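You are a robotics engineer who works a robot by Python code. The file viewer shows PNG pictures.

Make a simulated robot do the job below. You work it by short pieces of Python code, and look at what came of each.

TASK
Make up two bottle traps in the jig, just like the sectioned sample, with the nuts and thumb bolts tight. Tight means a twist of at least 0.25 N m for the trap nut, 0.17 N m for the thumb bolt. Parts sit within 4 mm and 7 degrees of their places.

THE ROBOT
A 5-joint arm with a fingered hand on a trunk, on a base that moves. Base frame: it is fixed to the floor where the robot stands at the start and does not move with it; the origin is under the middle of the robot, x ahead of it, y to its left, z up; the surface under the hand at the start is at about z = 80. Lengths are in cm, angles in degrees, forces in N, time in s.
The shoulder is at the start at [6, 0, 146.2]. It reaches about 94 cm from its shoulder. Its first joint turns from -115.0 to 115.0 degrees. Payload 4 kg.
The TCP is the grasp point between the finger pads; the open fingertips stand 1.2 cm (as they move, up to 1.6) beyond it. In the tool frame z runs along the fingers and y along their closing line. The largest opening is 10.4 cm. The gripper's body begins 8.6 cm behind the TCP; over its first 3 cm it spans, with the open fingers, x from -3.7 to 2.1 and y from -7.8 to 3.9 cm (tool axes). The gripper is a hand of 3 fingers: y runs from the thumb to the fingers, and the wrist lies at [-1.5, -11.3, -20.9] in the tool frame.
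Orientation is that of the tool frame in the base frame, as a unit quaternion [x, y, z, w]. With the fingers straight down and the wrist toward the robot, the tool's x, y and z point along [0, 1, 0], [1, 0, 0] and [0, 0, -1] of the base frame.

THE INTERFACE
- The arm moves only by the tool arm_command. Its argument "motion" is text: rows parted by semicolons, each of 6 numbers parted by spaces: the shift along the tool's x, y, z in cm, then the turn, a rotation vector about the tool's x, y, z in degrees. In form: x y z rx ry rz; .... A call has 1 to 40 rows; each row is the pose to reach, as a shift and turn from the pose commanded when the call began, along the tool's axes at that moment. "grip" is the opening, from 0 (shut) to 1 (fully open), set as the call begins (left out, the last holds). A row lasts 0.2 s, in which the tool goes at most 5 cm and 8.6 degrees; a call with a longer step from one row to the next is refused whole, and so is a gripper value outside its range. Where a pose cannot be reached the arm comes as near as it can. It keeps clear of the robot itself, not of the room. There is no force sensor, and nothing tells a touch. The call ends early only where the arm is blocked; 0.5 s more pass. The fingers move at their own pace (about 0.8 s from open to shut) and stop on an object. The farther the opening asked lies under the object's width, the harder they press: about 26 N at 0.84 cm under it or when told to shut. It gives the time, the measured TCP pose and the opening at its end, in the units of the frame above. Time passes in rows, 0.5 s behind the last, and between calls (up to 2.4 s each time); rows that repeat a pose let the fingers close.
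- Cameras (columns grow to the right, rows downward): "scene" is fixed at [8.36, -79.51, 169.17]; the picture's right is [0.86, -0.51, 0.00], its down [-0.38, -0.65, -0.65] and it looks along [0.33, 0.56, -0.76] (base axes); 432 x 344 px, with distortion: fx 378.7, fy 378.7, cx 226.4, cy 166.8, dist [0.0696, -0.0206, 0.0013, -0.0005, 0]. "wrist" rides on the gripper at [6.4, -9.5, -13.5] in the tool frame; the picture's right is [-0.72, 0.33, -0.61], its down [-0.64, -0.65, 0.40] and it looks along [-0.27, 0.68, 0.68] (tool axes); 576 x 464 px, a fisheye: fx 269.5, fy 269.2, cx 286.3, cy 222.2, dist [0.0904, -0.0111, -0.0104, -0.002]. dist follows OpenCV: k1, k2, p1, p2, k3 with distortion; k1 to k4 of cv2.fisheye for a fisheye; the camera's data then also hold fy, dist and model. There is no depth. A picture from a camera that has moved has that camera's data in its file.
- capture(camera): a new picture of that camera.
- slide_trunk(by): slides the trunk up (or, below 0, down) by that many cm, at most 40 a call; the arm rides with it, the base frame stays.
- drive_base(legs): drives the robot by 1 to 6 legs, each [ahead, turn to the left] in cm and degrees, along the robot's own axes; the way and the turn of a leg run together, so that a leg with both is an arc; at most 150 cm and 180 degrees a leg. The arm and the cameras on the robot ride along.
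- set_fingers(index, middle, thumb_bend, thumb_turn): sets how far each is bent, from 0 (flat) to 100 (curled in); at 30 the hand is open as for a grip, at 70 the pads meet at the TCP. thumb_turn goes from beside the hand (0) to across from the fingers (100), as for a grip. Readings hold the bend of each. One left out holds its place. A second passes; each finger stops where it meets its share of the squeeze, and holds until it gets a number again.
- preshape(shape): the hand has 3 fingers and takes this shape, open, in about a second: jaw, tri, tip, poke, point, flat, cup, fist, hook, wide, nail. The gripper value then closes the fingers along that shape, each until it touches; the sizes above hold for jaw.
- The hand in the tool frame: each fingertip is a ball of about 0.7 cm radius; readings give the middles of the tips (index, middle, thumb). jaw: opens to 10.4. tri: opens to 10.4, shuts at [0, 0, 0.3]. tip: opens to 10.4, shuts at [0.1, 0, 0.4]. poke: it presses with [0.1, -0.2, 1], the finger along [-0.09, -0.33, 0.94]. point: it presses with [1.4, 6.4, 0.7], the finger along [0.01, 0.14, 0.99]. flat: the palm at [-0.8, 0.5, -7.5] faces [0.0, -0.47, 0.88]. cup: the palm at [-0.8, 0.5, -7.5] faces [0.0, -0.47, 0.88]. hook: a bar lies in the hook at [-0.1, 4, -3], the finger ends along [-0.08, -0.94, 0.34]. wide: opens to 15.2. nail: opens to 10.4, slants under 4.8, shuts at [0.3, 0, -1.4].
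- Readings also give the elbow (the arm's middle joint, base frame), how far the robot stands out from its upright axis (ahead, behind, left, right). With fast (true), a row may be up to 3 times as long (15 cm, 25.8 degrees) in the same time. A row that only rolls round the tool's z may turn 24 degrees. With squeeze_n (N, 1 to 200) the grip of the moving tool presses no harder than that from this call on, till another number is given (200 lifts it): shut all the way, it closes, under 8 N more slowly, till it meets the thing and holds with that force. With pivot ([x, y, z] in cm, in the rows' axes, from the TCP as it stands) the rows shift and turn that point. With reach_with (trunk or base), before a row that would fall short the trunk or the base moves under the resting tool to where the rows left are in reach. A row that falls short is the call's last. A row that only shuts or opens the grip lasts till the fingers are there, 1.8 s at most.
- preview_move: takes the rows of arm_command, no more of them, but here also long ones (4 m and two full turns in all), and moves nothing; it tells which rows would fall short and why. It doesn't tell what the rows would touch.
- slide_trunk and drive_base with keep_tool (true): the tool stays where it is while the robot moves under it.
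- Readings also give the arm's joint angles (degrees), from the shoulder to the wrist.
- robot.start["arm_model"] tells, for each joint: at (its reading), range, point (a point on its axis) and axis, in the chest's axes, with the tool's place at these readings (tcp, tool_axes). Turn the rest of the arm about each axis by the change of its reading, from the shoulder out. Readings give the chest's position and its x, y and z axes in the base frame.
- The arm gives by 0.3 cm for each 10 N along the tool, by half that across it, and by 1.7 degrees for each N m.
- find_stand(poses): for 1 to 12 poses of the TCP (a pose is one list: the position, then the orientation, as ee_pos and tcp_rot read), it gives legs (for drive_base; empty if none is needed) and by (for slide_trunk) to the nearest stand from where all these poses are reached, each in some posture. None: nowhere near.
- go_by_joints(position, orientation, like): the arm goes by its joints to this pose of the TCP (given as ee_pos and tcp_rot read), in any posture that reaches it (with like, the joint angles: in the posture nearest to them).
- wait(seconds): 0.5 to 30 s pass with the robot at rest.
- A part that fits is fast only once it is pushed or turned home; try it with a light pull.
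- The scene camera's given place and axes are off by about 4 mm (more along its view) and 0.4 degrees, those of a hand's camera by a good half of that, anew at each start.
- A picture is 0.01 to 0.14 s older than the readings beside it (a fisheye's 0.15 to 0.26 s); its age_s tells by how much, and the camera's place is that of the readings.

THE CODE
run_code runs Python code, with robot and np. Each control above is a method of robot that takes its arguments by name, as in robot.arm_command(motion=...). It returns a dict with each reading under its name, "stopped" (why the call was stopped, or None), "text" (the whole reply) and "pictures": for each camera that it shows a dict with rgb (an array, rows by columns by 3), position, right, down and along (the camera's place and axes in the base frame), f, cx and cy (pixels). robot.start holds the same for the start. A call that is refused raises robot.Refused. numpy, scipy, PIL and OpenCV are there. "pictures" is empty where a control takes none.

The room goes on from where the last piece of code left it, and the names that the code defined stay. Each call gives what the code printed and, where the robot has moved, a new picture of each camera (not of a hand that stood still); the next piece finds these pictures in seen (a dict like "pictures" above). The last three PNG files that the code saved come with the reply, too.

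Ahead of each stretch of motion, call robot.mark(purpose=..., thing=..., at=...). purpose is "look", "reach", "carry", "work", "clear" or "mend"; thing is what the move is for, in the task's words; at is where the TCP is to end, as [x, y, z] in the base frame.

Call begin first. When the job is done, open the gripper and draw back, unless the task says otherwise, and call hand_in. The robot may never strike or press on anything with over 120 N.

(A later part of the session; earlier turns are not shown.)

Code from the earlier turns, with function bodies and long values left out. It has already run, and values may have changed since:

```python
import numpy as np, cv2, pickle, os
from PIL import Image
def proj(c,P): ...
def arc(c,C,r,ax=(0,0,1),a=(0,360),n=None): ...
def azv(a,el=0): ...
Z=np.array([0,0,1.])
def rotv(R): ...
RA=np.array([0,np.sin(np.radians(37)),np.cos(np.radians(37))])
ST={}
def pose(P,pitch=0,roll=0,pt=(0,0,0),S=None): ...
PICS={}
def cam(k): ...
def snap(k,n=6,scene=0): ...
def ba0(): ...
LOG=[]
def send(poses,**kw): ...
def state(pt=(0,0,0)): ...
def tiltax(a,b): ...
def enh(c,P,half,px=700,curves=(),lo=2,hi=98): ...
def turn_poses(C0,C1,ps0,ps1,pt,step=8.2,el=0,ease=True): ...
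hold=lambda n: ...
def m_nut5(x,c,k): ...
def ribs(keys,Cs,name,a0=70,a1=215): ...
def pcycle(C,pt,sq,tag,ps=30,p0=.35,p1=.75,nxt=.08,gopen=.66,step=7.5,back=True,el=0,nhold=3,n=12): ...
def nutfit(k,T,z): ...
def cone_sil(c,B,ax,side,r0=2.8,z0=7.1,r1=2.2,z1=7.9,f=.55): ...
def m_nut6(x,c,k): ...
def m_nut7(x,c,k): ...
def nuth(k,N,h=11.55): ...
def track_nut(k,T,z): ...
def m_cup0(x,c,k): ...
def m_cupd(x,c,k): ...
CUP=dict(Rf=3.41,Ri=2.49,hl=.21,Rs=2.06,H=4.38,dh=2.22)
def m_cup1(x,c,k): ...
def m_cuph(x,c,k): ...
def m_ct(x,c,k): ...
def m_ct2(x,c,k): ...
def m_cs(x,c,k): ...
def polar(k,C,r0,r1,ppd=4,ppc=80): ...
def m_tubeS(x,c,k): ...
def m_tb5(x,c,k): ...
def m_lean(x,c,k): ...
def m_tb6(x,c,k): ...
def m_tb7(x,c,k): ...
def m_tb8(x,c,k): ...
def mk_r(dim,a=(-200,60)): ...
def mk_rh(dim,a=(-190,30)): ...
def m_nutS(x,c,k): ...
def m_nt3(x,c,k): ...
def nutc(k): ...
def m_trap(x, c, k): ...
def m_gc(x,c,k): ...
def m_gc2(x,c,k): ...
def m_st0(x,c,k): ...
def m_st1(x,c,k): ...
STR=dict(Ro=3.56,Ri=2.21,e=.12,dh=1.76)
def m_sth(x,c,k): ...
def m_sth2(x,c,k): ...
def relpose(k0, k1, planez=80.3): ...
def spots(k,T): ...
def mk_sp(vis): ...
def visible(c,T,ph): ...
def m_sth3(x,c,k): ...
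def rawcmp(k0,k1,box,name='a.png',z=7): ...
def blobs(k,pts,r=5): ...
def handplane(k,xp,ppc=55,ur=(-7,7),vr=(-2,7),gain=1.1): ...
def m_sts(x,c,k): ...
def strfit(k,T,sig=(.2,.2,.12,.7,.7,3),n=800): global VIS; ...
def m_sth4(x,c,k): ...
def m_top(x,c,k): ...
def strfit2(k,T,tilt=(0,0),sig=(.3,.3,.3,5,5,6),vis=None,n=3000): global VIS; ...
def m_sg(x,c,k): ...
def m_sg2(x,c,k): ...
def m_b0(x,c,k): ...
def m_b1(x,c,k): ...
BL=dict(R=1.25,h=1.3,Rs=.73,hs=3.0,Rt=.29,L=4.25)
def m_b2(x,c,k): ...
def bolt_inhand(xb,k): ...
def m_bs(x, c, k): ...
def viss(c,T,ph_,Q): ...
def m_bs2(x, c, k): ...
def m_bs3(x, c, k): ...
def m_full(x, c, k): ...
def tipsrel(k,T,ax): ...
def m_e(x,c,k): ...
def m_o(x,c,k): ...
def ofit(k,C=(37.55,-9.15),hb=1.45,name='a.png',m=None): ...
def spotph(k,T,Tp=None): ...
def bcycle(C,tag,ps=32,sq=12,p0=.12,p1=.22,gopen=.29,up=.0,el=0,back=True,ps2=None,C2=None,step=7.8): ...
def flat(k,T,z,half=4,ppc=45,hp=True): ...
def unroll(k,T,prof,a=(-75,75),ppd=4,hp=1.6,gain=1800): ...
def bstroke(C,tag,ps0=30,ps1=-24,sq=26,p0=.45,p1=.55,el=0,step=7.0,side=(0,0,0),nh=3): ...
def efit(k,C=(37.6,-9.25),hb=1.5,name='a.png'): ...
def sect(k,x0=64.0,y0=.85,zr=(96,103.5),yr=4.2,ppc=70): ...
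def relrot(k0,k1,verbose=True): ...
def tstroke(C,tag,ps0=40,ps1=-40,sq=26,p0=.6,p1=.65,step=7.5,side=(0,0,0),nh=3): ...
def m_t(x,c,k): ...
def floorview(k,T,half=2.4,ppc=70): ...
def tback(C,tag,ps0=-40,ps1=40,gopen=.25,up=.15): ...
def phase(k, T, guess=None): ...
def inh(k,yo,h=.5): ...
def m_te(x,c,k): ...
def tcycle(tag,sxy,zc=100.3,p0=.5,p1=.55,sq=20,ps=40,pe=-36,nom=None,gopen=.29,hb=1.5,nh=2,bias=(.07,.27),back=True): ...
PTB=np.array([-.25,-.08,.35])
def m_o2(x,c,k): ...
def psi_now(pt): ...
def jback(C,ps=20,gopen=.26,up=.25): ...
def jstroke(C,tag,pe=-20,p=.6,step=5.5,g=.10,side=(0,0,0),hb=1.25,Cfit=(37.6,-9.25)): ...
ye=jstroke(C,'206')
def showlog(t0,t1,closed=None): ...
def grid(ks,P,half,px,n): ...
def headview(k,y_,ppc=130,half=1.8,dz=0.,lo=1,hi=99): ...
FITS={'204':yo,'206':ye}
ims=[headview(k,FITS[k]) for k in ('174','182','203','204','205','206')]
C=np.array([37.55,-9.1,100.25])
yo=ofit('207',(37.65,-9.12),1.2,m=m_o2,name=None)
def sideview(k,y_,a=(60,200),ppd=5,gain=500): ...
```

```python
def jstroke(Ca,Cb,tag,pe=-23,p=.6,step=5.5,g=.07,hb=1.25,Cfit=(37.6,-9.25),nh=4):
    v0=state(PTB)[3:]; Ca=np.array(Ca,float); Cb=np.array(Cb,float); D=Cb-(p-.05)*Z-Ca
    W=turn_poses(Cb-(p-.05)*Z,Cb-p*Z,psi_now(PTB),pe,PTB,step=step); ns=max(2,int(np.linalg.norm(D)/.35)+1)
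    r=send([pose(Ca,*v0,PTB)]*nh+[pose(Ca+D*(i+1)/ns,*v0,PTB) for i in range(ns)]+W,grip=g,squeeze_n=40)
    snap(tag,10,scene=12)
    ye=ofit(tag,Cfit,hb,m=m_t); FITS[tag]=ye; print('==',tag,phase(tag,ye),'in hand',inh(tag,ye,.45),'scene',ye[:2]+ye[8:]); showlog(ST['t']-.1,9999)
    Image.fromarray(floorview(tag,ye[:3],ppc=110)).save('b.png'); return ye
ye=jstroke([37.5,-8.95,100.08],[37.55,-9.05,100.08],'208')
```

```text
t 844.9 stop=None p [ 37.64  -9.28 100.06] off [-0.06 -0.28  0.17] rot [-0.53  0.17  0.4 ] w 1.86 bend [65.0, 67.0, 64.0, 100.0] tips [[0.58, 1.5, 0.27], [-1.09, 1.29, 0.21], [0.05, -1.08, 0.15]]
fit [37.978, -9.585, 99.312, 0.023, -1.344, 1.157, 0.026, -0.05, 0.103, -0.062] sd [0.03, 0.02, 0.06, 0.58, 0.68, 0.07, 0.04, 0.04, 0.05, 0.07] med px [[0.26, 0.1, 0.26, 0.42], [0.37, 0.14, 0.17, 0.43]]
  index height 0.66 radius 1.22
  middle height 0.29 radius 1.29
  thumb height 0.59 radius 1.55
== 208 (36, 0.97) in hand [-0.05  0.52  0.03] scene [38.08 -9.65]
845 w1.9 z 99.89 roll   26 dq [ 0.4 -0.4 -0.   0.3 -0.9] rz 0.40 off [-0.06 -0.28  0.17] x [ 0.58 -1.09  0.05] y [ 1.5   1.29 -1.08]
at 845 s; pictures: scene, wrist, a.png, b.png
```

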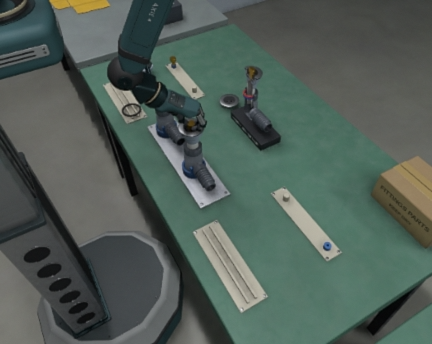

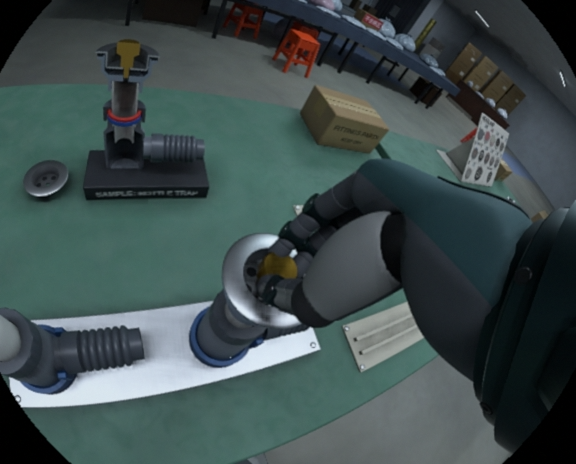

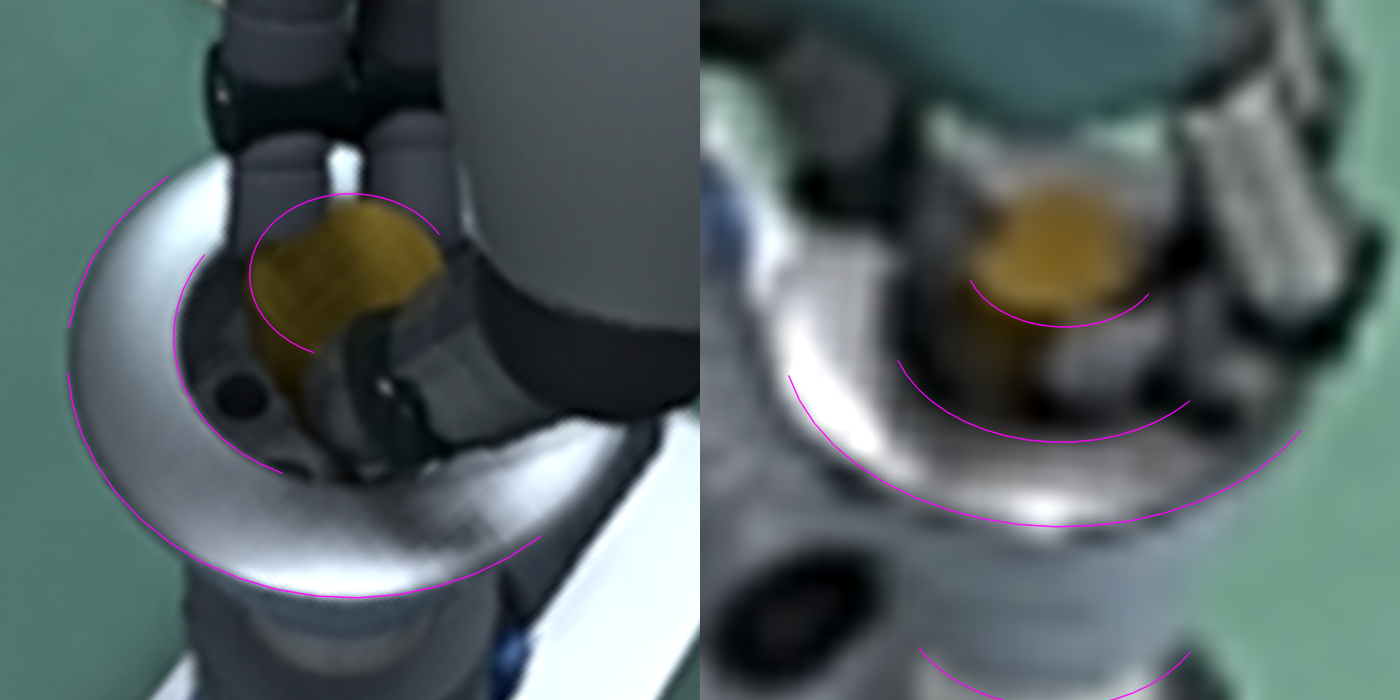

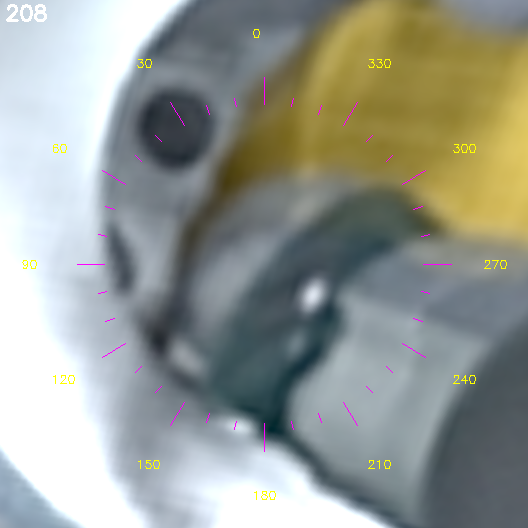

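```python
def jrelease(C,tag,ps=22):
    S0=state(PTB); C=np.array(C,float); U=np.r_[S0[:2],C[2]+.15]
    send([pose(U,*S0[3:],PTB)]*2,grip=.2)
    send(hold(1)+turn_poses(U,C,psi_now(PTB),ps,PTB,step=13),grip=.29,fast=True)
    snap(tag,16,scene=12)
    yo=ofit(tag,(37.65,-9.12),1.2,m=m_o2,name=None); FITS[tag]=yo; print('==',tag,phase(tag,yo),'in hand',inh(tag,yo,.35),'scene',yo[:2]+yo[8:]); return yo
yo=jrelease([37.55,-9.1,100.25],'209')
Image.fromarray(np.vstack([sideview(k,FITS[k]) for k in ('204','207','209')])).save('a.png')
Image.fromarray(np.hstack([enh(cam(k),FITS[k][:3]+.6*Z,2.2,500)[1] for k in ('204','207','209')])).save('b.png')
Image.fromarray(np.hstack([floorview(k,FITS[k][:3],ppc=90) for k in ('204','207','209')])).save('c.png')
```

```text
t 845.7 stop=None p [ 37.86  -9.05 100.53] off [ 0.16 -0.05 -0.28] rot [-0.03  0.28  0.1 ] w 2.13 bend [62.0, 65.0, 63.0, 100.0] tips [[0.64, 1.84, 0.3], [-1.13, 1.51, 0.32], [0.1, -1.34, 0.07]]
t 847.8 stop=None p [ 37.71  -8.65 100.54] off [0.1  0.11 0.02] rot [-0.12  0.03  0.2 ] w 3.10 bend [58.0, 58.0, 58.0, 100.0] tips [[0.54, 2.31, 0.39], [-1.09, 2.2, 0.3], [0.01, -2.28, 0.37]]
fit [37.725, -9.057, 99.243, -0.238, 1.386, 1.146, 0.046, 0.0, -0.007, -0.119] sd [0.03, 0.02, 0.04, 0.29, 0.27, 0.05, 0.05, 0.04, 0.06, 0.07] med px [[0.27, 0.07, 0.31, 0.18, 0.2], [0.18, 0.28, 0.27, 0.63]]
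  index height 0.79 radius 2.46
  middle height 1.27 radius 2.34
  thumb height 0.95 radius 2.28
== 209 (41, 1.58) in hand [-0.24  0.03  0.59] scene [37.72 -9.18]
at 848 s; pictures: scene, wrist, a.png, b.png, c.png
```

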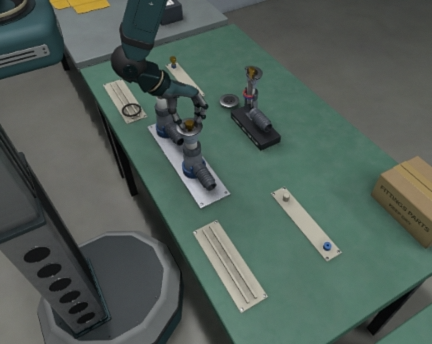

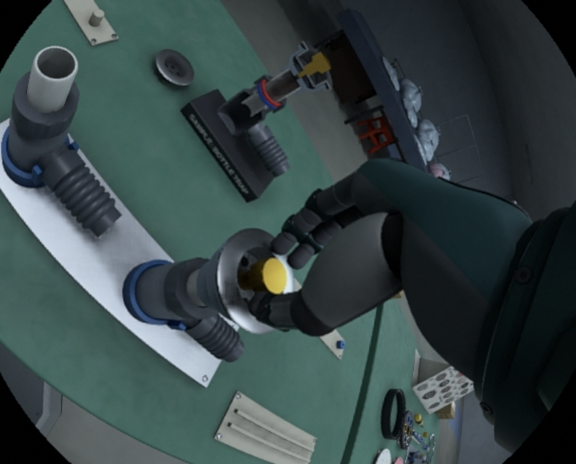

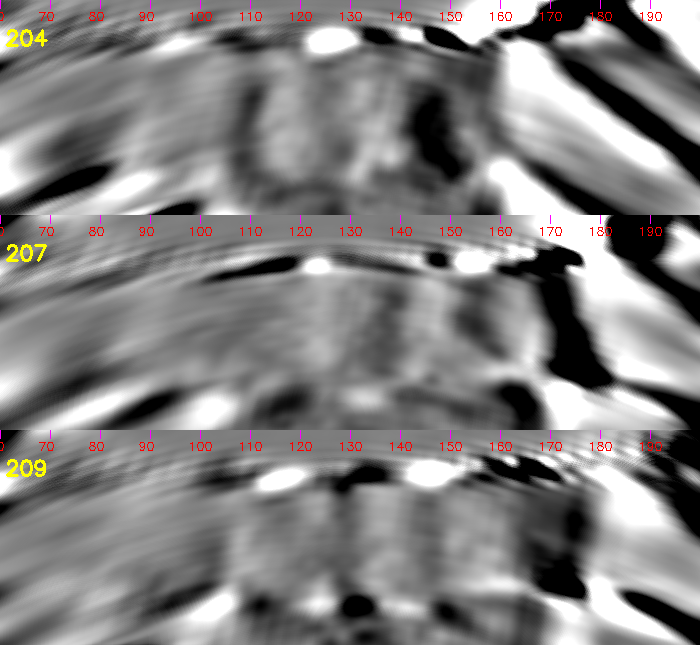

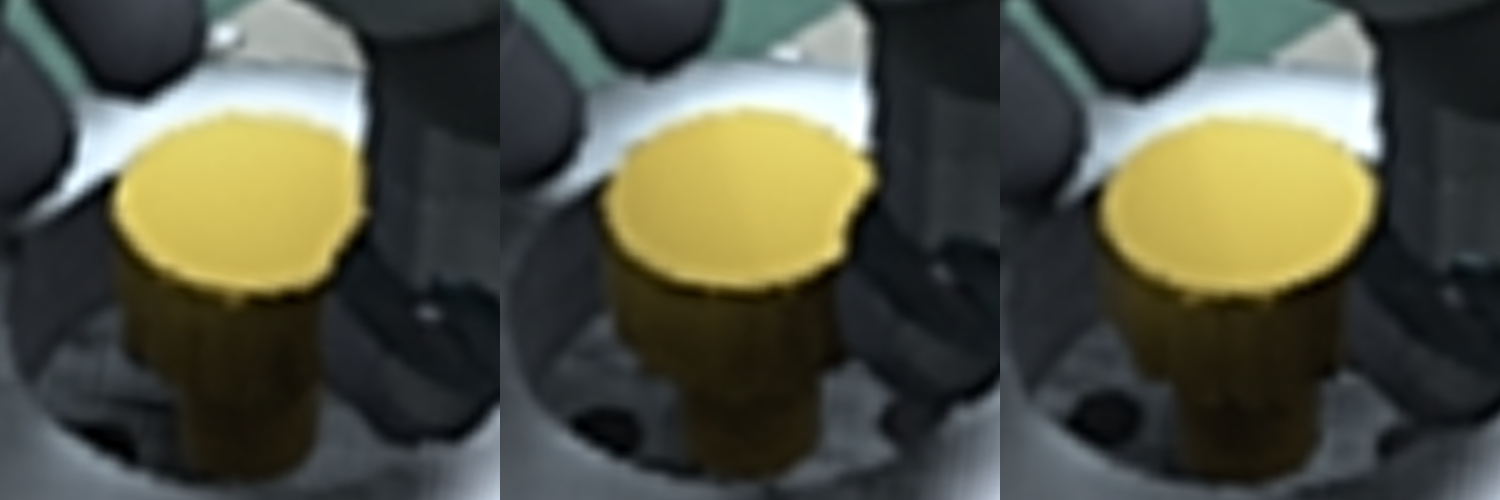

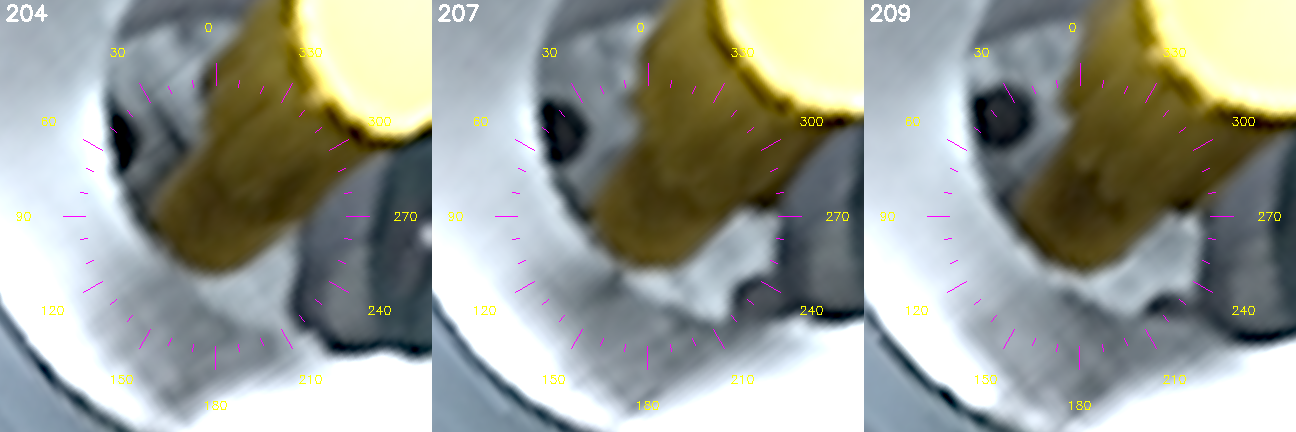

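```python
Cb=np.array([37.58,-9.1,100.15]); v0=state(PTB)[3:]
r=send([pose(Cb,*v0,PTB)]*4+[pose(Cb-.25*Z,*v0,PTB),pose(Cb-.5*Z,*v0,PTB)]+turn_poses(Cb-.5*Z,Cb-.5*Z,22,10,PTB,step=4),grip=.08,squeeze_n=40)
snap('210',16,scene=12); showlog(ST['t']-.1,9999)
def m_o3(x,c,k):
    T=np.array(x[:3]); ax=tiltax(x[3],x[4]); Tp=T+x[5]*ax+[x[6],x[7],0]; R=BL['R']; D=STR
    if c['model']=='radial':
        o=np.array([x[8],x[9],0]); Tp=Tp+o; T=T+o
        return [arc(c,Tp,R,ax,(-50,50)),arc(c,T-.12*ax,3.56,ax,(-65,80)),arc(c,T,2.18,ax,(-50,50)),arc(c,T-5*ax,CUP['Rs'],ax,(-60,60))]
    return [arc(c,Tp-.05*ax,R-.03,ax,(-230,10)),arc(c,T-.12*ax,3.55,ax,(-125,-90)),arc(c,T-.2*ax,3.55,ax,(-80,25)),arc(c,T,D['Ri'],ax,(-105,0)),arc(c,T-5*ax,CUP['Rs'],ax,(-70,70))]
FITS['210']=ofit('210',(37.65,-9.12),1.2,m=m_o3,name='c.png'); print(phase('210',FITS['210']))
Image.fromarray(np.vstack([sideview(k,FITS[k]) for k in ('209','210')])).save('a.png')
Image.fromarray(np.hstack([enh(cam(k),FITS[k][:3]+.6*Z,2.2,600)[1] for k in ('209','210')])).save('b.png')
```

```text
t 850.4 stop=None p [ 37.85  -8.63 100.1 ] off [0.15 0.2  0.13] rot [ 0.12 -0.01  0.  ] w 2.27 bend [63.0, 65.0, 62.0, 100.0] tips [[0.67, 1.74, 0.33], [-1.04, 1.6, 0.23], [-0.3, -1.49, 0.12]]
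850 w2.3 z 99.97 roll  -11 dq [-0.1 -0.4 -0.   0.6  0.1] rz 0.00 off [0.15 0.2  0.13] x [ 0.67 -1.04 -0.3 ] y [ 1.74  1.6  -1.49]
fit [38.002, -9.078, 99.307, 0.867, -0.166, 1.248, -0.0, 0.011, 0.037, -0.087] sd [0.03, 0.02, 0.05, 0.31, 0.25, 0.05, 0.05, 0.04, 0.05, 0.07] med px [[0.34, 0.16, 0.34, 0.18, 0.16], [0.22, 0.12, 0.08, 0.13]]
  index height 0.41 radius 1.85
  middle height 0.70 radius 1.51
  thumb height 0.68 radius 1.72
(39, 1.3)
at 850 s; pictures: scene, wrist, c.png, a.png, b.png
```

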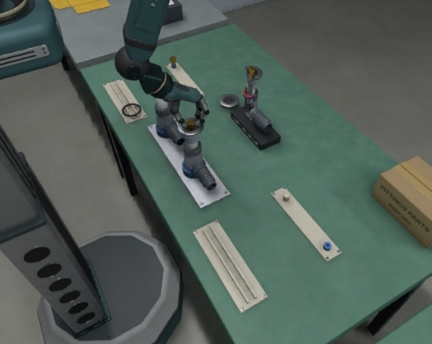

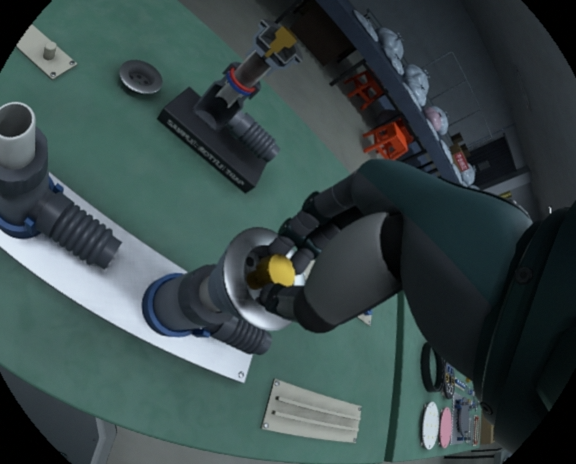

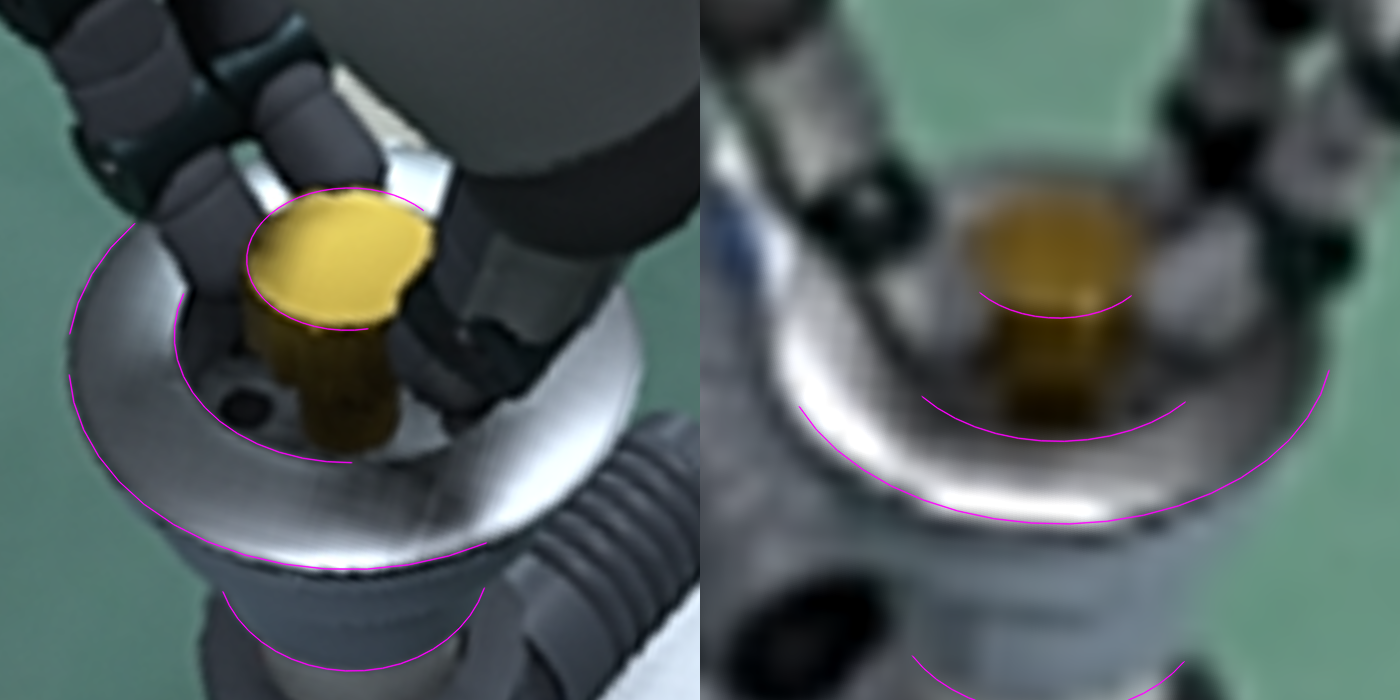

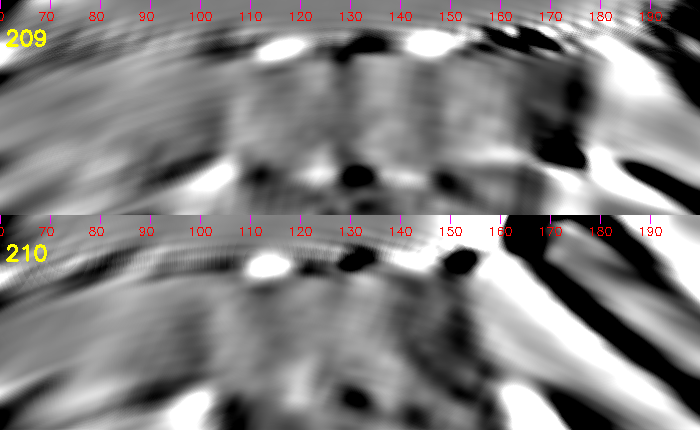

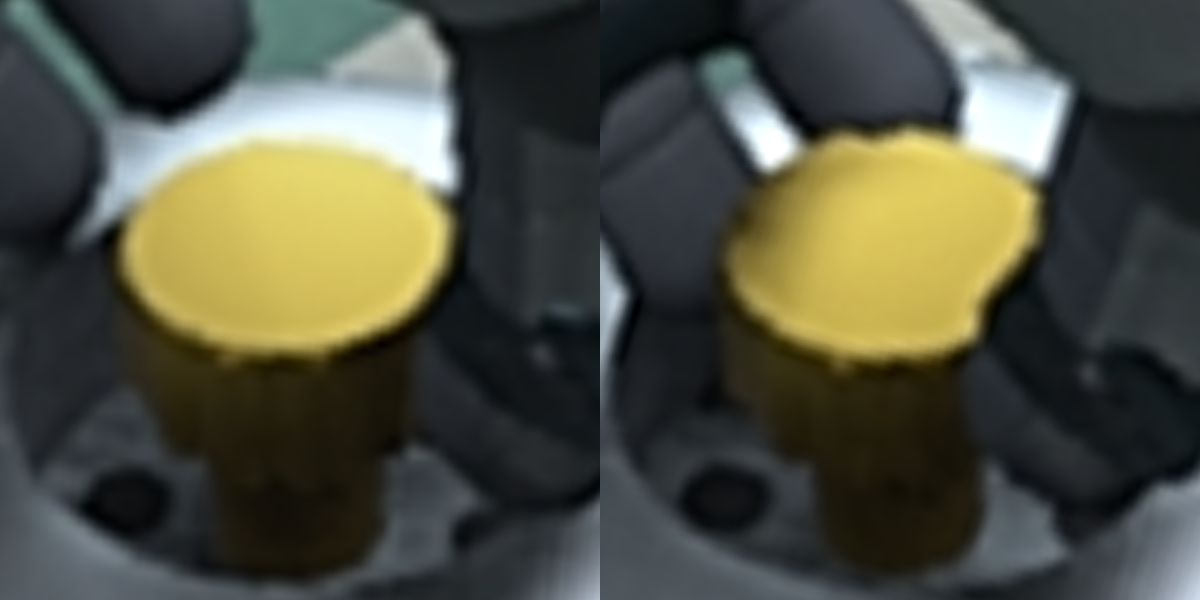

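```python
r=send(turn_poses(Cb-.5*Z,Cb-.52*Z,10,-2,PTB,step=4))
snap('211',16,scene=12); showlog(ST['t']-.1,9999)
FITS['211']=ofit('211',(37.8,-9.12),1.2,m=m_t,name='c.png'); print(phase('211',FITS['211']))
Image.fromarray(np.vstack([sideview(k,FITS[k]) for k in ('209','210','211')])).save('a.png')
Image.fromarray(np.hstack([enh(cam(k),FITS[k][:3]+.6*Z,2.2,600)[1] for k in ('210','211')])).save('b.png')
```

```text
t 851.8 stop=None p [ 37.9   -8.91 100.21] off [ 0.16 -0.01  0.22] rot [-0.02 -0.09  0.27] w 2.31 bend [63.0, 66.0, 62.0, 100.0] tips [[0.55, 1.64, 0.24], [-1.08, 1.51, 0.18], [0.14, -1.5, 0.16]]
852 w2.3 z 99.99 roll    2 dq [-0.  -0.3 -0.1  0.4 -0.3] rz 0.27 off [ 0.16 -0.01  0.22] x [ 0.55 -1.08  0.14] y [ 1.64  1.51 -1.5 ]
fit [38.14, -9.049, 99.249, 0.152, -0.937, 1.218, 0.031, 0.011, 0.004, -0.143] sd [0.03, 0.03, 0.05, 0.56, 0.65, 0.06, 0.04, 0.04, 0.05, 0.07] med px [[0.17, 0.26, 0.34, 0.29], [0.22, 0.17, 0.38, 0.15]]
  index height 0.74 radius 1.49
  middle height 0.78 radius 1.60
  thumb height 0.78 radius 1.79
(36, 1.04)
at 852 s; pictures: scene, wrist, c.png, a.png, b.png
```

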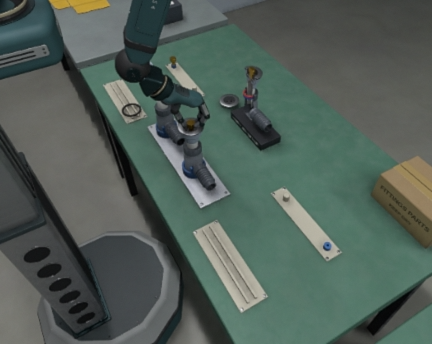

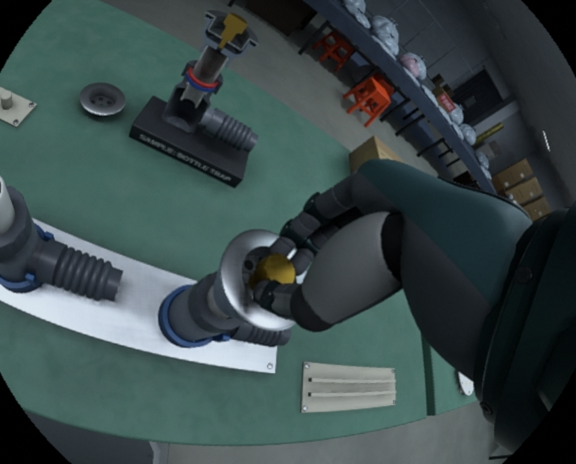

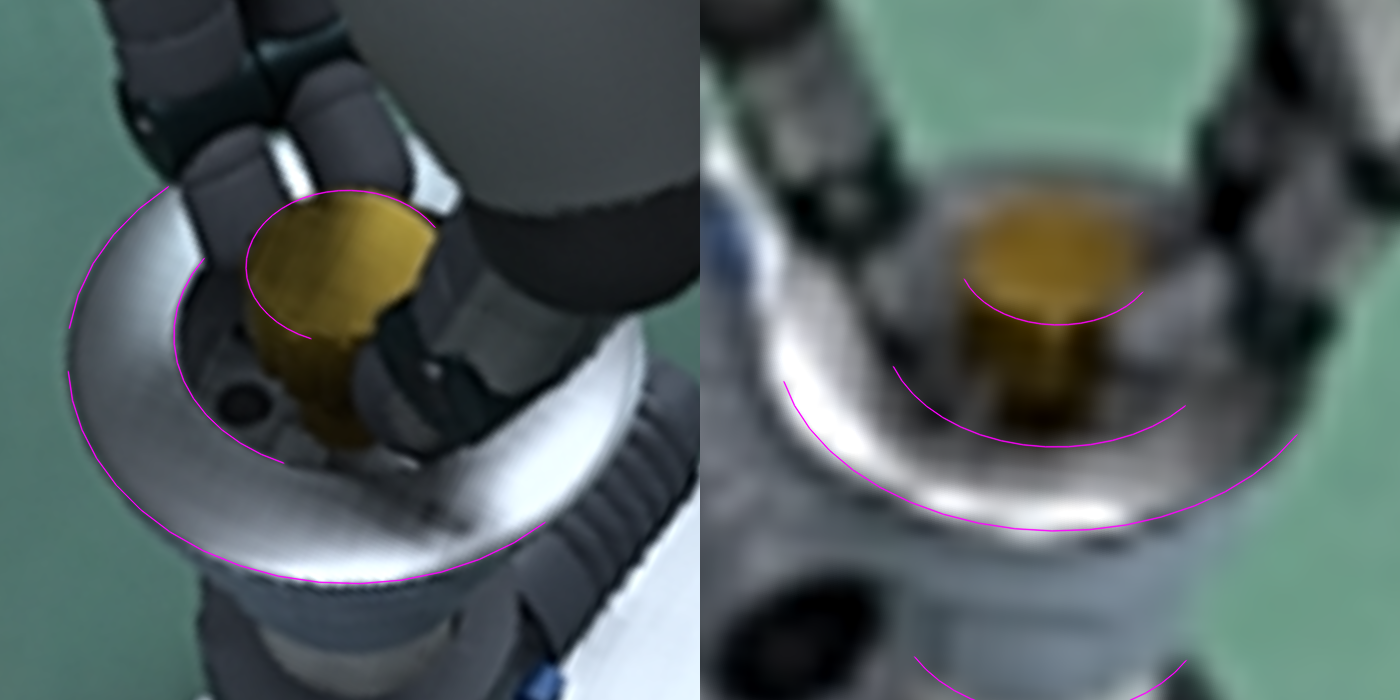

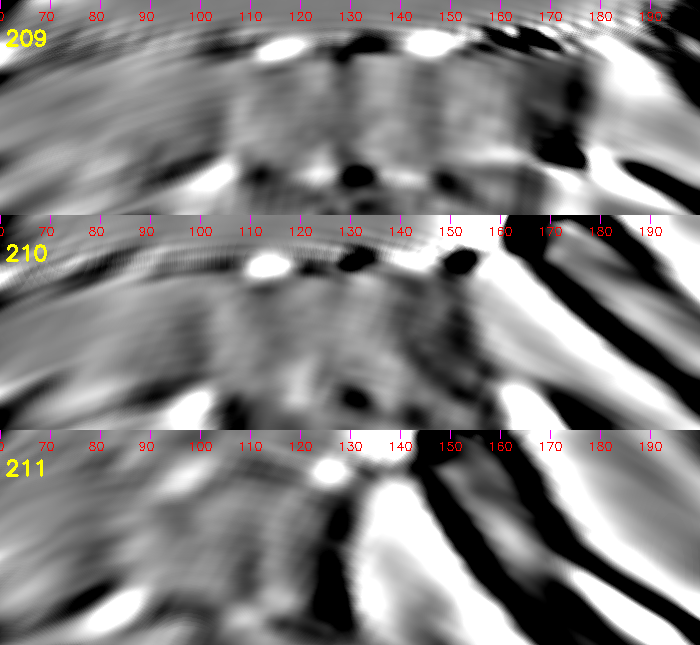

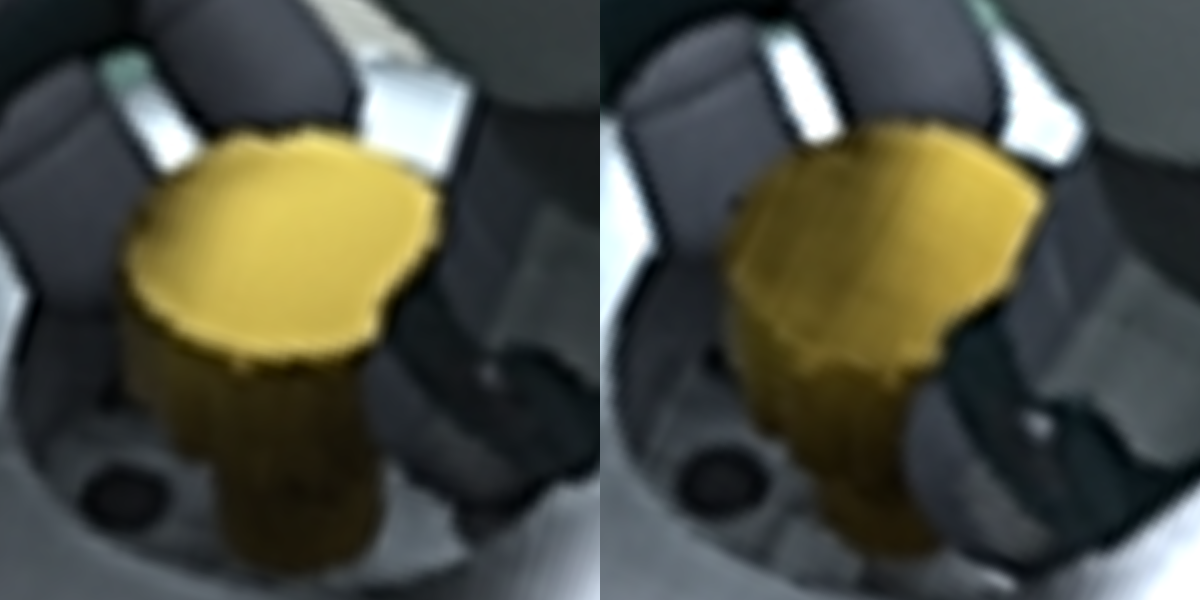

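```python
r=send(turn_poses(Cb-.52*Z,Cb-.5*Z,-2,-23,PTB,step=6)); showlog(ST['t']-.1,9999)
yo=jrelease([37.55,-9.1,100.27],'212')
for tag in ('213','214'):
    s_=yo[:2]+yo[8:]; Ca=np.r_[(s_+[37.65,-9.25])/2+[-.1,.14],100.2]
    ye=jstroke(Ca,[37.55,-9.08,100.2],tag+'e',p=.55,g=.10,step=7,nh=3)
    yo=jrelease([37.55,-9.1,100.27],tag)
ks=('209','212','213','214')
Image.fromarray(np.vstack([sideview(k,FITS[k]) for k in ks])).save('a.png')
Image.fromarray(np.hstack([floorview(k,FITS[k][:3],ppc=75) for k in ks])).save('b.png')
print([round(FITS[k][5],3) for k in ks])
```

```text
t 853.3 stop=None p [ 37.81  -9.29 100.2 ] off [ 0.08 -0.24  0.14] rot [-0.54  0.17  0.44] w 2.31 bend [63.0, 66.0, 62.0, 100.0] tips [[0.55, 1.64, 0.24], [-1.06, 1.58, 0.09], [0.07, -1.5, 0.1]]
853 w2.3 z 100.06 roll   26 dq [ 0.3 -0.3 -0.1  0.5 -1. ] rz 0.44 off [ 0.08 -0.24  0.14] x [ 0.55 -1.06  0.07] y [ 1.64  1.58 -1.5 ]
t 854.2 stop=None p [ 37.95  -9.12 100.59] off [ 0.22 -0.07 -0.24] rot [0.06 0.34 0.14] w 2.47 bend [62.0, 64.0, 61.0, 100.0] tips [[0.5, 1.83, 0.3], [-1.17, 1.71, 0.28], [0.11, -1.67, 0.22]]
t 856.4 stop=None p [ 37.7   -8.64 100.54] off [ 0.09  0.12 -0.  ] rot [ 0.08 -0.06  0.25] w 2.95 bend [61.0, 63.0, 58.0, 100.0] tips [[0.56, 1.97, 0.33], [-1.05, 1.82, 0.23], [0.11, -2.01, 0.18]]
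fit [37.811, -9.015, 99.191, 0.094, 0.311, 1.192, 0.093, -0.068, -0.03, -0.162] sd [0.03, 0.02, 0.04, 0.28, 0.23, 0.05, 0.05, 0.03, 0.05, 0.07] med px [[0.48, 0.14, 0.16, 0.15, 0.11], [0.18, 0.24, 0.16, 0.32]]
  index height 0.90 radius 2.06
  middle height 1.40 radius 1.87
  thumb height 1.14 radius 2.14
== 212 (29, 1.58) in hand [-0.3   0.17  0.61] scene [37.78 -9.18]
t 859.6 stop=None p [ 37.81  -9.27 100.19] off [ 0.11 -0.24  0.13] rot [-0.69 -0.27  0.31] w 1.89 bend [67.0, 67.0, 61.0, 100.0] tips [[0.57, 1.25, 0.31], [-1.22, 1.39, 0.09], [0.13, -1.72, 0.18]]
fit [37.462, -9.537, 99.245, 0.558, -1.134, 1.185, 0.053, 0.048, 0.086, -0.127] sd [0.03, 0.02, 0.06, 0.69, 0.72, 0.06, 0.04, 0.04, 0.05, 0.07] med px [[0.17, 0.64, 0.26, 0.14], [0.12, 0.13, 0.15, 0.66]]
  index height 0.84 radius 1.70
  middle height 0.58 radius 1.63
  thumb height 0.75 radius 1.76
== 213e (55, 0.95) in hand [-0.41 -0.07  0.1 ] scene [37.55 -9.66]
860 w1.9 z 100.06 roll   26 dq [ 0.4 -0.3 -0.1 -0.1 -1. ] rz 0.31 off [ 0.11 -0.24  0.13] x [ 0.57 -1.22  0.13] y [ 1.25  1.39 -1.72]
t 861.2 stop=None p [ 37.8   -9.08 100.68] off [ 0.1  -0.05 -0.15] rot [ 0.05  0.02 -0.12] w 2.13 bend [65.0, 62.0, 61.0, 100.0] tips [[0.61, 1.41, 0.44], [-1.08, 1.75, 0.32], [0.01, -1.96, 0.23]]
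t 863.6 stop=None p [ 37.88  -8.79 100.51] off [ 0.27 -0.03 -0.03] rot [-0.23 -0.08 -0.03] w 3.16 bend [58.0, 59.0, 58.0, 100.0] tips [[0.54, 2.18, 0.43], [-1.09, 2.18, 0.28], [-0.09, -2.28, 0.27]]
fit [37.644, -8.853, 99.257, -0.322, 0.448, 1.169, 0.125, -0.101, -0.005, -0.162] sd [0.03, 0.02, 0.04, 0.31, 0.4, 0.05, 0.05, 0.04, 0.05, 0.06] med px [[0.14, 0.27, 0.2, 0.15, 0.59], [0.43, 0.12, 0.06, 0.28]]
  index height 0.69 radius 2.46
  middle height 1.25 radius 2.66
  thumb height 1.02 radius 2.04
== 213 (58, 0.48) in hand [-0.03 -0.13  0.46] scene [37.64 -9.01]
t 866.6 stop=None p [ 37.65  -9.34 100.18] off [-0.05 -0.31  0.12] rot [-0.54  0.42  0.47] w 2.03 bend [62.0, 69.0, 62.0, 100.0] tips [[0.69, 1.83, 0.39], [-1.13, 1.33, 0.02], [0.04, -1.45, 0.24]]
fit [38.112, -9.202, 99.272, -0.24, -1.231, 1.342, -0.038, 0.023, 0.019, -0.123] sd [0.03, 0.02, 0.06, 0.63, 0.67, 0.06, 0.04, 0.04, 0.05, 0.07] med px [[0.67, 0.47, 0.53, 0.15], [0.25, 0.15, 0.66, 0.12]]
  index height 0.73 radius 1.61
  middle height 0.63 radius 1.82
  thumb height 0.67 radius 1.74
== 214e (36, 0.92) in hand [0.36 0.23 0.12] scene [38.13 -9.32]
867 w2.0 z 100.06 roll   26 dq [ 0.4 -0.5  0.   0.6 -1.2] rz 0.47 off [-0.05 -0.31  0.12] x [ 0.69 -1.13  0.04] y [ 1.83  1.33 -1.45]
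t 867.5 stop=None p [ 37.8   -9.03 100.6 ] off [ 0.1  -0.   -0.23] rot [-0.07  0.36  0.21] w 2.29 bend [60.0, 69.0, 62.0, 100.0] tips [[0.71, 1.99, 0.35], [-1.13, 1.33, 0.02], [-0.17, -1.67, 0.19]]
t 869.5 stop=None p [ 37.65  -8.89 100.68] off [ 0.04 -0.13  0.14] rot [-0.39 -0.2   0.34] w 2.82 bend [58.0, 58.0, 59.0, 100.0] tips [[0.56, 2.15, 0.45], [-1.06, 2.17, 0.37], [0.0, -2.37, 0.37]]
fit [37.587, -8.841, 99.229, -0.004, 0.542, 1.167, 0.094, -0.115, 0.031, -0.102] sd [0.03, 0.02, 0.04, 0.3, 0.34, 0.05, 0.05, 0.04, 0.05, 0.06] med px [[0.18, 0.31, 0.3, 0.27, 0.17], [0.34, 0.14, 0.27, 0.18]]
  index height 0.88 radius 2.24
  middle height 1.38 radius 2.53
  thumb height 1.08 radius 2.32
== 214 (30, 1.45) in hand [0.11 0.02 0.63] scene [37.62 -8.94]
[np.float64(1.146), np.float64(1.192), np.float64(1.169), np.float64(1.167)]
at 869 s; pictures: scene, wrist, a.png, b.png
```

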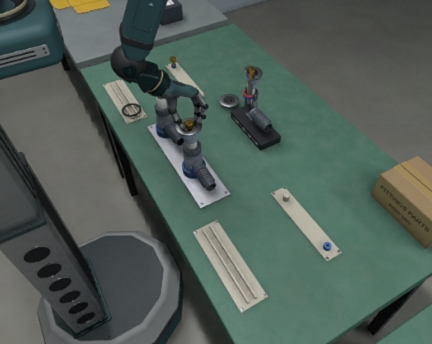

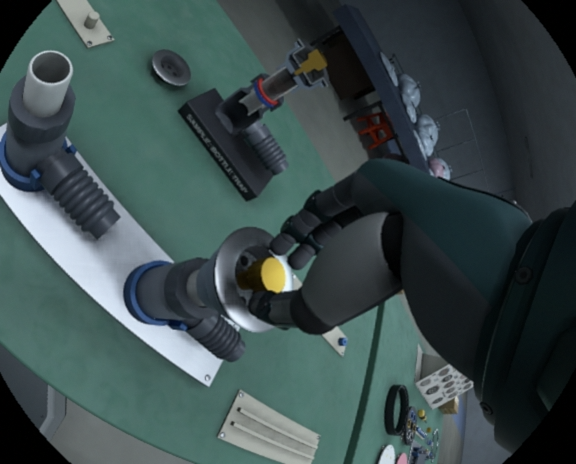

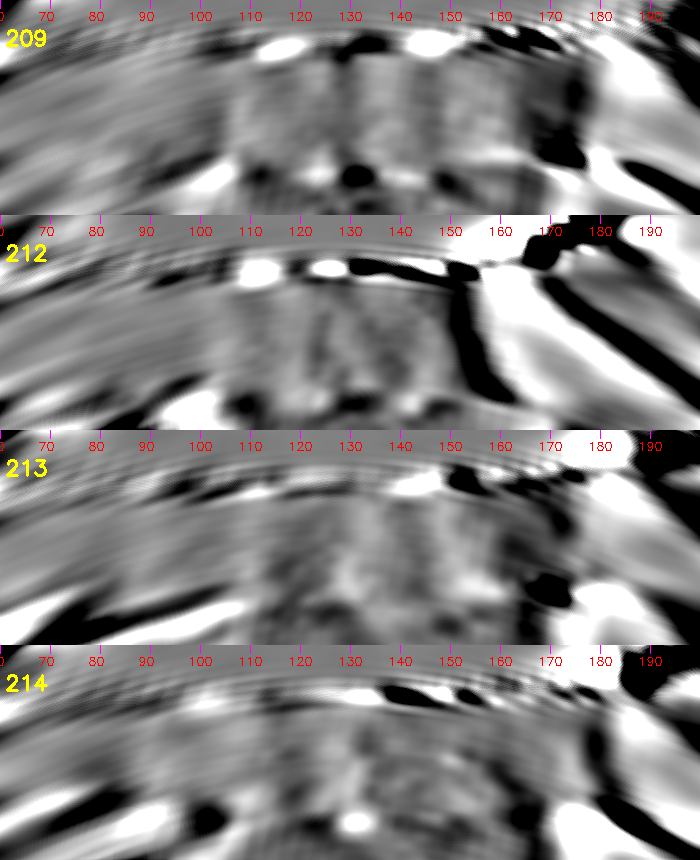

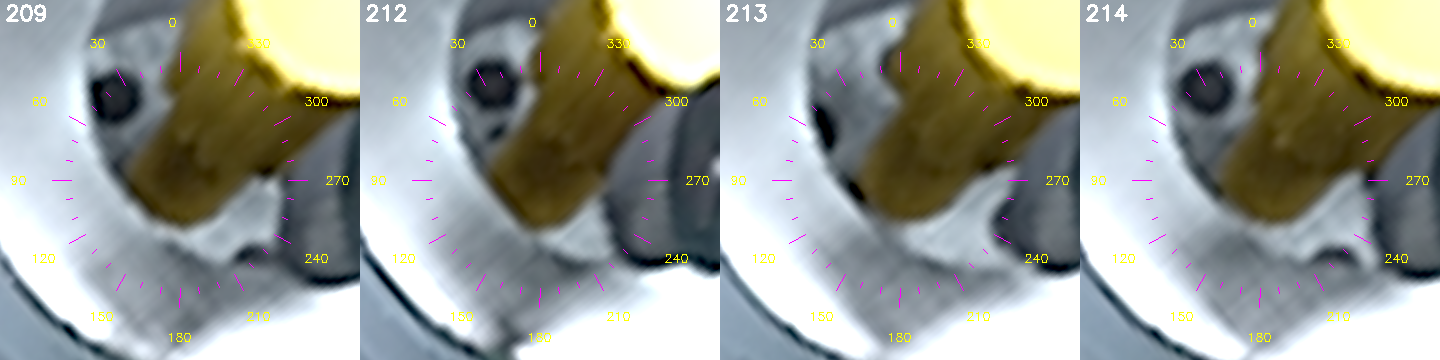

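```python
def cmd_of(k):
    t=PICS[k]['st']['t']; return [c_ for c_,s_ in LOG if s_['t']<=t+1e-6][-1]
def truelag(k0,k1):
    d=relrot(k0,k1,False); dc=rotv(cmd_of(k1)['R']@cmd_of(k0)['R'].T); e=d-dc; R_=cmd_of(k1)['R']
    rd=rotv(PICS[k1]['st']['R']@cmd_of(k1)['R'].T)-rotv(PICS[k0]['st']['R']@cmd_of(k0)['R'].T)
    print(k1,'vs',k0,'true',np.round(e,2),'about roll axis %.2f'%(e@(R_@RA)),' read',np.round(rd,2),'roll axis %.2f'%(rd@(R_@RA)))
for k in ('60e','61e','62e','63e','65e','66e'):
    if k in PICS: truelag('64e',k)
for k in ('119e','120e','121e','123e','124e'):
    if k in PICS: truelag('122e',k)
for k in ('208','213e','214e','206','174','176e','177e','178e','171'): truelag('179',k)
for k in ('196e','197e','198e','199e','200e','201e','202e','203e'): truelag('195e',k)
```

```text
60e vs 64e true [0.08 0.14 0.22] about roll axis -0.15  read [0.21 0.08 0.07] roll axis 0.06
61e vs 64e true [-0.09  0.13 -0.06] about roll axis -0.05  read [ 0.14  0.32 -0.09] roll axis 0.07
62e vs 64e true [-0.94  1.17  1.73] about roll axis -2.16  read [ 0.28  0.01 -0.2 ] roll axis 0.32
63e vs 64e true [-0.57  0.69  1.02] about roll axis -1.28  read [ 0.33  0.27 -0.27] roll axis 0.34
65e vs 64e true [-0.83  0.96  1.51] about roll axis -1.88  read [ 0.44  0.17 -0.02] roll axis 0.25
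66e vs 64e true [-1.39  0.88  2.41] about roll axis -2.87  read [0.18 0.04 0.29] roll axis -0.11
119e vs 122e true [ 0.4  -0.17 -0.42] about roll axis 0.54  read [-0.06 -0.35  0.09] roll axis -0.15
120e vs 122e true [-1.    0.27  0.94] about roll axis -1.31  read [-0.25 -0.04 -0.01] roll axis -0.17
121e vs 122e true [-0.1   0.18  0.09] about roll axis -0.10  read [-0.  0.  0.] roll axis -0.00
123e vs 122e true [ 0.38 -0.11 -0.65] about roll axis 0.71  read [-0.17 -0.09 -0.22] roll axis 0.02
124e vs 122e true [-0.    0.02 -0.  ] about roll axis 0.00  read [-0.43  0.07  0.38] roll axis -0.55
208 vs 179 true [-0.65  0.13  0.18] about roll axis -0.56  read [-0.27  0.13  0.13] roll axis -0.29
213e vs 179 true [-0.59  0.1   0.58] about roll axis -0.82  read [-0.43 -0.31  0.04] roll axis -0.22
214e vs 179 true [-1.28  0.95  1.97] about roll axis -2.50  read [-0.28  0.38  0.2 ] roll axis -0.41
206 vs 179 true [-1.06  0.68  1.8 ] about roll axis -2.18  read [-0.28  0.01  0.38] roll axis -0.46
174 vs 179 true [-0.08  0.29 -0.14] about roll axis -0.02  read [ 0.19  0.04 -0.44] roll axis 0.43
176e vs 179 true [ 0.23  0.27 -0.51] about roll axis 0.46  read [ 0.35  0.26 -0.25] roll axis 0.34
177e vs 179 true [-0.28  0.78  0.91] about roll axis -1.04  read [ 0.56  0.1  -0.32] roll axis 0.56
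178e vs 179 true [0.16 0.43 0.34] about roll axis -0.25  read [ 0.54  0.07 -0.2 ] roll axis 0.47
171 vs 179 true [-0.56  0.82  0.95] about roll axis -1.26  read [ 0.   -0.04 -0.14] roll axis 0.11
196e vs 195e true [ 0.56 -0.84 -0.97] about roll axis 1.28  read [-0.09 -0.1   0.03] roll axis -0.06
197e vs 195e true [ 0.43 -0.6  -0.52] about roll axis 0.81  read [-0.05  0.02  0.21] roll axis -0.18
198e vs 195e true [ 0.23 -0.68 -0.42] about roll axis 0.64  read [-0.04 -0.01  0.13] roll axis -0.11
199e vs 195e true [ 0.27 -0.86 -0.65] about roll axis 0.87  read [-0.02  0.03  0.03] roll axis -0.04
200e vs 195e true [ 0.32 -0.46 -0.42] about roll axis 0.63  read [-0.13 -0.11  0.18] roll axis -0.18
201e vs 195e true [ 0.3  -1.02 -0.98] about roll axis 1.17  read [-0.27 -0.02  0.16] roll axis -0.28
202e vs 195e true [ 0.58 -0.6  -0.91] about roll axis 1.18  read [-0.07  0.17  0.04] roll axis -0.12
203e vs 195e true [ 0.51 -1.01 -0.95] about roll axis 1.27  read [ 0.14 -0.03 -0.1 ] roll axis 0.17
at 869 s; pictures: none, as the robot has not moved
```

```python
showlog(303,340)
snap('215',16,scene=16)
yo=ofit('215',(37.65,-9.0),1.2,m=m_o2); FITS['215']=yo; print(phase('215',yo),'in hand',inh('215',yo,.0),'scene',yo[:2]+yo[8:])
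r=robot.capture(camera='scene'); print({k:v for k,v in r.items() if k not in('pictures','text')})
Image.fromarray(np.vstack([sideview(k,FITS[k]) for k in ('214','215')])).save('b.png')
```

```text
304 w4.9 z 98.37 roll  -13 dq [ 0.3  0.2 -0.1 -0.1  0.2] rz -0.35 off [-0.09  0.09 -0.11] x [ 0.55 -0.99  0.11] y [ 2.65  2.67 -3.83]
306 w4.7 z 96.97 roll  -13 dq [ 0.3 -0.5  0.3  0.   0.1] rz -0.30 off [ 0.05 -0.05  0.38] x [ 0.53 -1.1   0.11] y [ 2.59  2.68 -3.83]
307 w4.6 z 96.52 roll  -14 dq [ 0.1 -0.7  0.7 -0.5  0.2] rz -0.28 off [0.04 0.02 0.57] x [ 0.61 -1.19  0.04] y [ 2.67  2.76 -3.69]
308 w4.9 z 97.47 roll  -14 dq [ 0.2  0.  -0.1 -0.1  0.2] rz -0.33 off [ 0.03 -0.05  0.04] x [ 0.57 -1.07  0.11] y [ 2.69  2.78 -3.95]
310 w4.7 z 99.27 roll  -13 dq [ 0.3  0.2 -0.1 -0.3 -0.1] rz -0.19 off [0.06 0.07 0.02] x [ 0.61 -0.99  0.08] y [ 2.52  2.67 -3.81]
311 w4.7 z 99.92 roll  -13 dq [ 0.2  0.1 -0.2 -0.1  0. ] rz -0.01 off [ 0.14  0.01 -0.03] x [ 0.61 -0.99  0.08] y [ 2.52  2.67 -3.81]
313 w4.7 z 98.87 roll  -13 dq [ 0.1  0.4 -0.3 -0.4  0. ] rz -0.00 off [ 0.   -0.   -0.13] x [ 0.61 -0.99  0.08] y [ 2.52  2.67 -3.81]
316 w2.6 z 96.02 roll  -13 dq [ 0.2  0.4 -0.2 -0.5 -0.1] rz 0.01 off [-0.04  0.01 -0.17] x [ 0.61 -1.08  0.18] y [ 1.02  1.9  -2.18]
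317 w8.6 z 96.02 roll  -13 dq [ 0.2  0.2 -0.2 -0.   0. ] rz 0.13 off [-0.03  0.03 -0.13] x [ 0.61 -1.12  0.03] y [ 4.95  5.06 -5.21]
319 w8.6 z 100.35 roll    0 dq [ 0.2  0.  -0.1  0.1 -0. ] rz 0.13 off [ 0.05  0.09 -0.01] x [ 0.61 -1.12  0.03] y [ 4.95  5.06 -5.21]
321 w4.7 z 100.40 roll    0 dq [ 0.1  0.1 -0.2  0.  -0.2] rz 0.18 off [ 0.07  0.1  -0.06] x [ 0.57 -1.08  0.01] y [ 3.04  3.13 -3.1 ]
323 w4.4 z 98.45 roll    0 dq [ 0.  -2.1  1.3  0.7  0.2] rz -0.09 off [0.1  0.07 1.3 ] x [ 0.66 -1.06  0.03] y [ 2.77  2.89 -3.03]
324 w4.3 z 100.10 roll    0 dq [ 0.1  0.1 -0.1 -0.  -0. ] rz -0.04 off [-0.03  0.01 -0.19] x [ 0.62 -1.05  0.03] y [ 2.96  3.   -3.03]
327 w7.3 z 98.75 roll    0 dq [ 0.1  0.1 -0.1  0.  -0.1] rz 0.13 off [ 0.09  0.04 -0.16] x [ 0.59 -1.04 -0.05] y [ 4.32  4.14 -4.4 ]
328 w6.3 z 98.75 roll    0 dq [ 0.1  0.1 -0.1  0.  -0.1] rz 0.13 off [ 0.09  0.04 -0.17] x [ 0.59 -1.07  0.05] y [ 3.64  3.62 -4.07]
330 w6.3 z 99.15 roll    0 dq [ 0.1  0.1 -0.1 -0.1 -0.1] rz 0.11 off [-0.02  0.05 -0.12] x [ 0.59 -1.07  0.05] y [ 3.64  3.62 -4.07]
332 w6.2 z 98.63 roll   18 dq [ 0.  -0.1 -0.1  0.2  0.1] rz 0.13 off [ 0.17  0.06 -0.1 ] x [ 0.64 -1.13 -0.1 ] y [ 3.57  3.48 -4.1 ]
335 w8.6 z 101.84 roll    0 dq [ 0.4 -0.1 -0.1  0.2 -0.1] rz -0.08 off [ 0.08 -0.08 -0.02] x [ 0.59 -1.02 -0.07] y [ 4.92  4.89 -5.06]
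338 w5.6 z 93.45 roll    0 dq [ 0.2 -0.1  0.  -0.   0.2] rz -0.05 off [-0.02 -0.01  0.08] x [ 0.65 -1.08 -0.12] y [ 3.56  3.48 -3.77]
339 w5.6 z 88.20 roll    0 dq [ 0.2  0.  -0.1  0.1 -0. ] rz 0.01 off [ 0.03 -0.    0.  ] x [ 0.65 -1.08 -0.12] y [ 3.56  3.48 -3.77]
fit [37.587, -8.841, 99.229, -0.013, 0.55, 1.169, 0.092, -0.113, 0.034, -0.108] sd [0.03, 0.02, 0.04, 0.3, 0.32, 0.05, 0.05, 0.04, 0.05, 0.06] med px [[0.2, 0.33, 0.3, 0.27, 0.16], [0.33, 0.15, 0.28, 0.17]]
  index height 0.88 radius 2.24
  middle height 1.37 radius 2.53
  thumb height 1.08 radius 2.32
(30, 1.42) in hand [0.02 0.02 0.29] scene [37.62 -8.95]
{'stopped': None, 'taken': ''}
at 869 s; pictures: a.png, b.png
```

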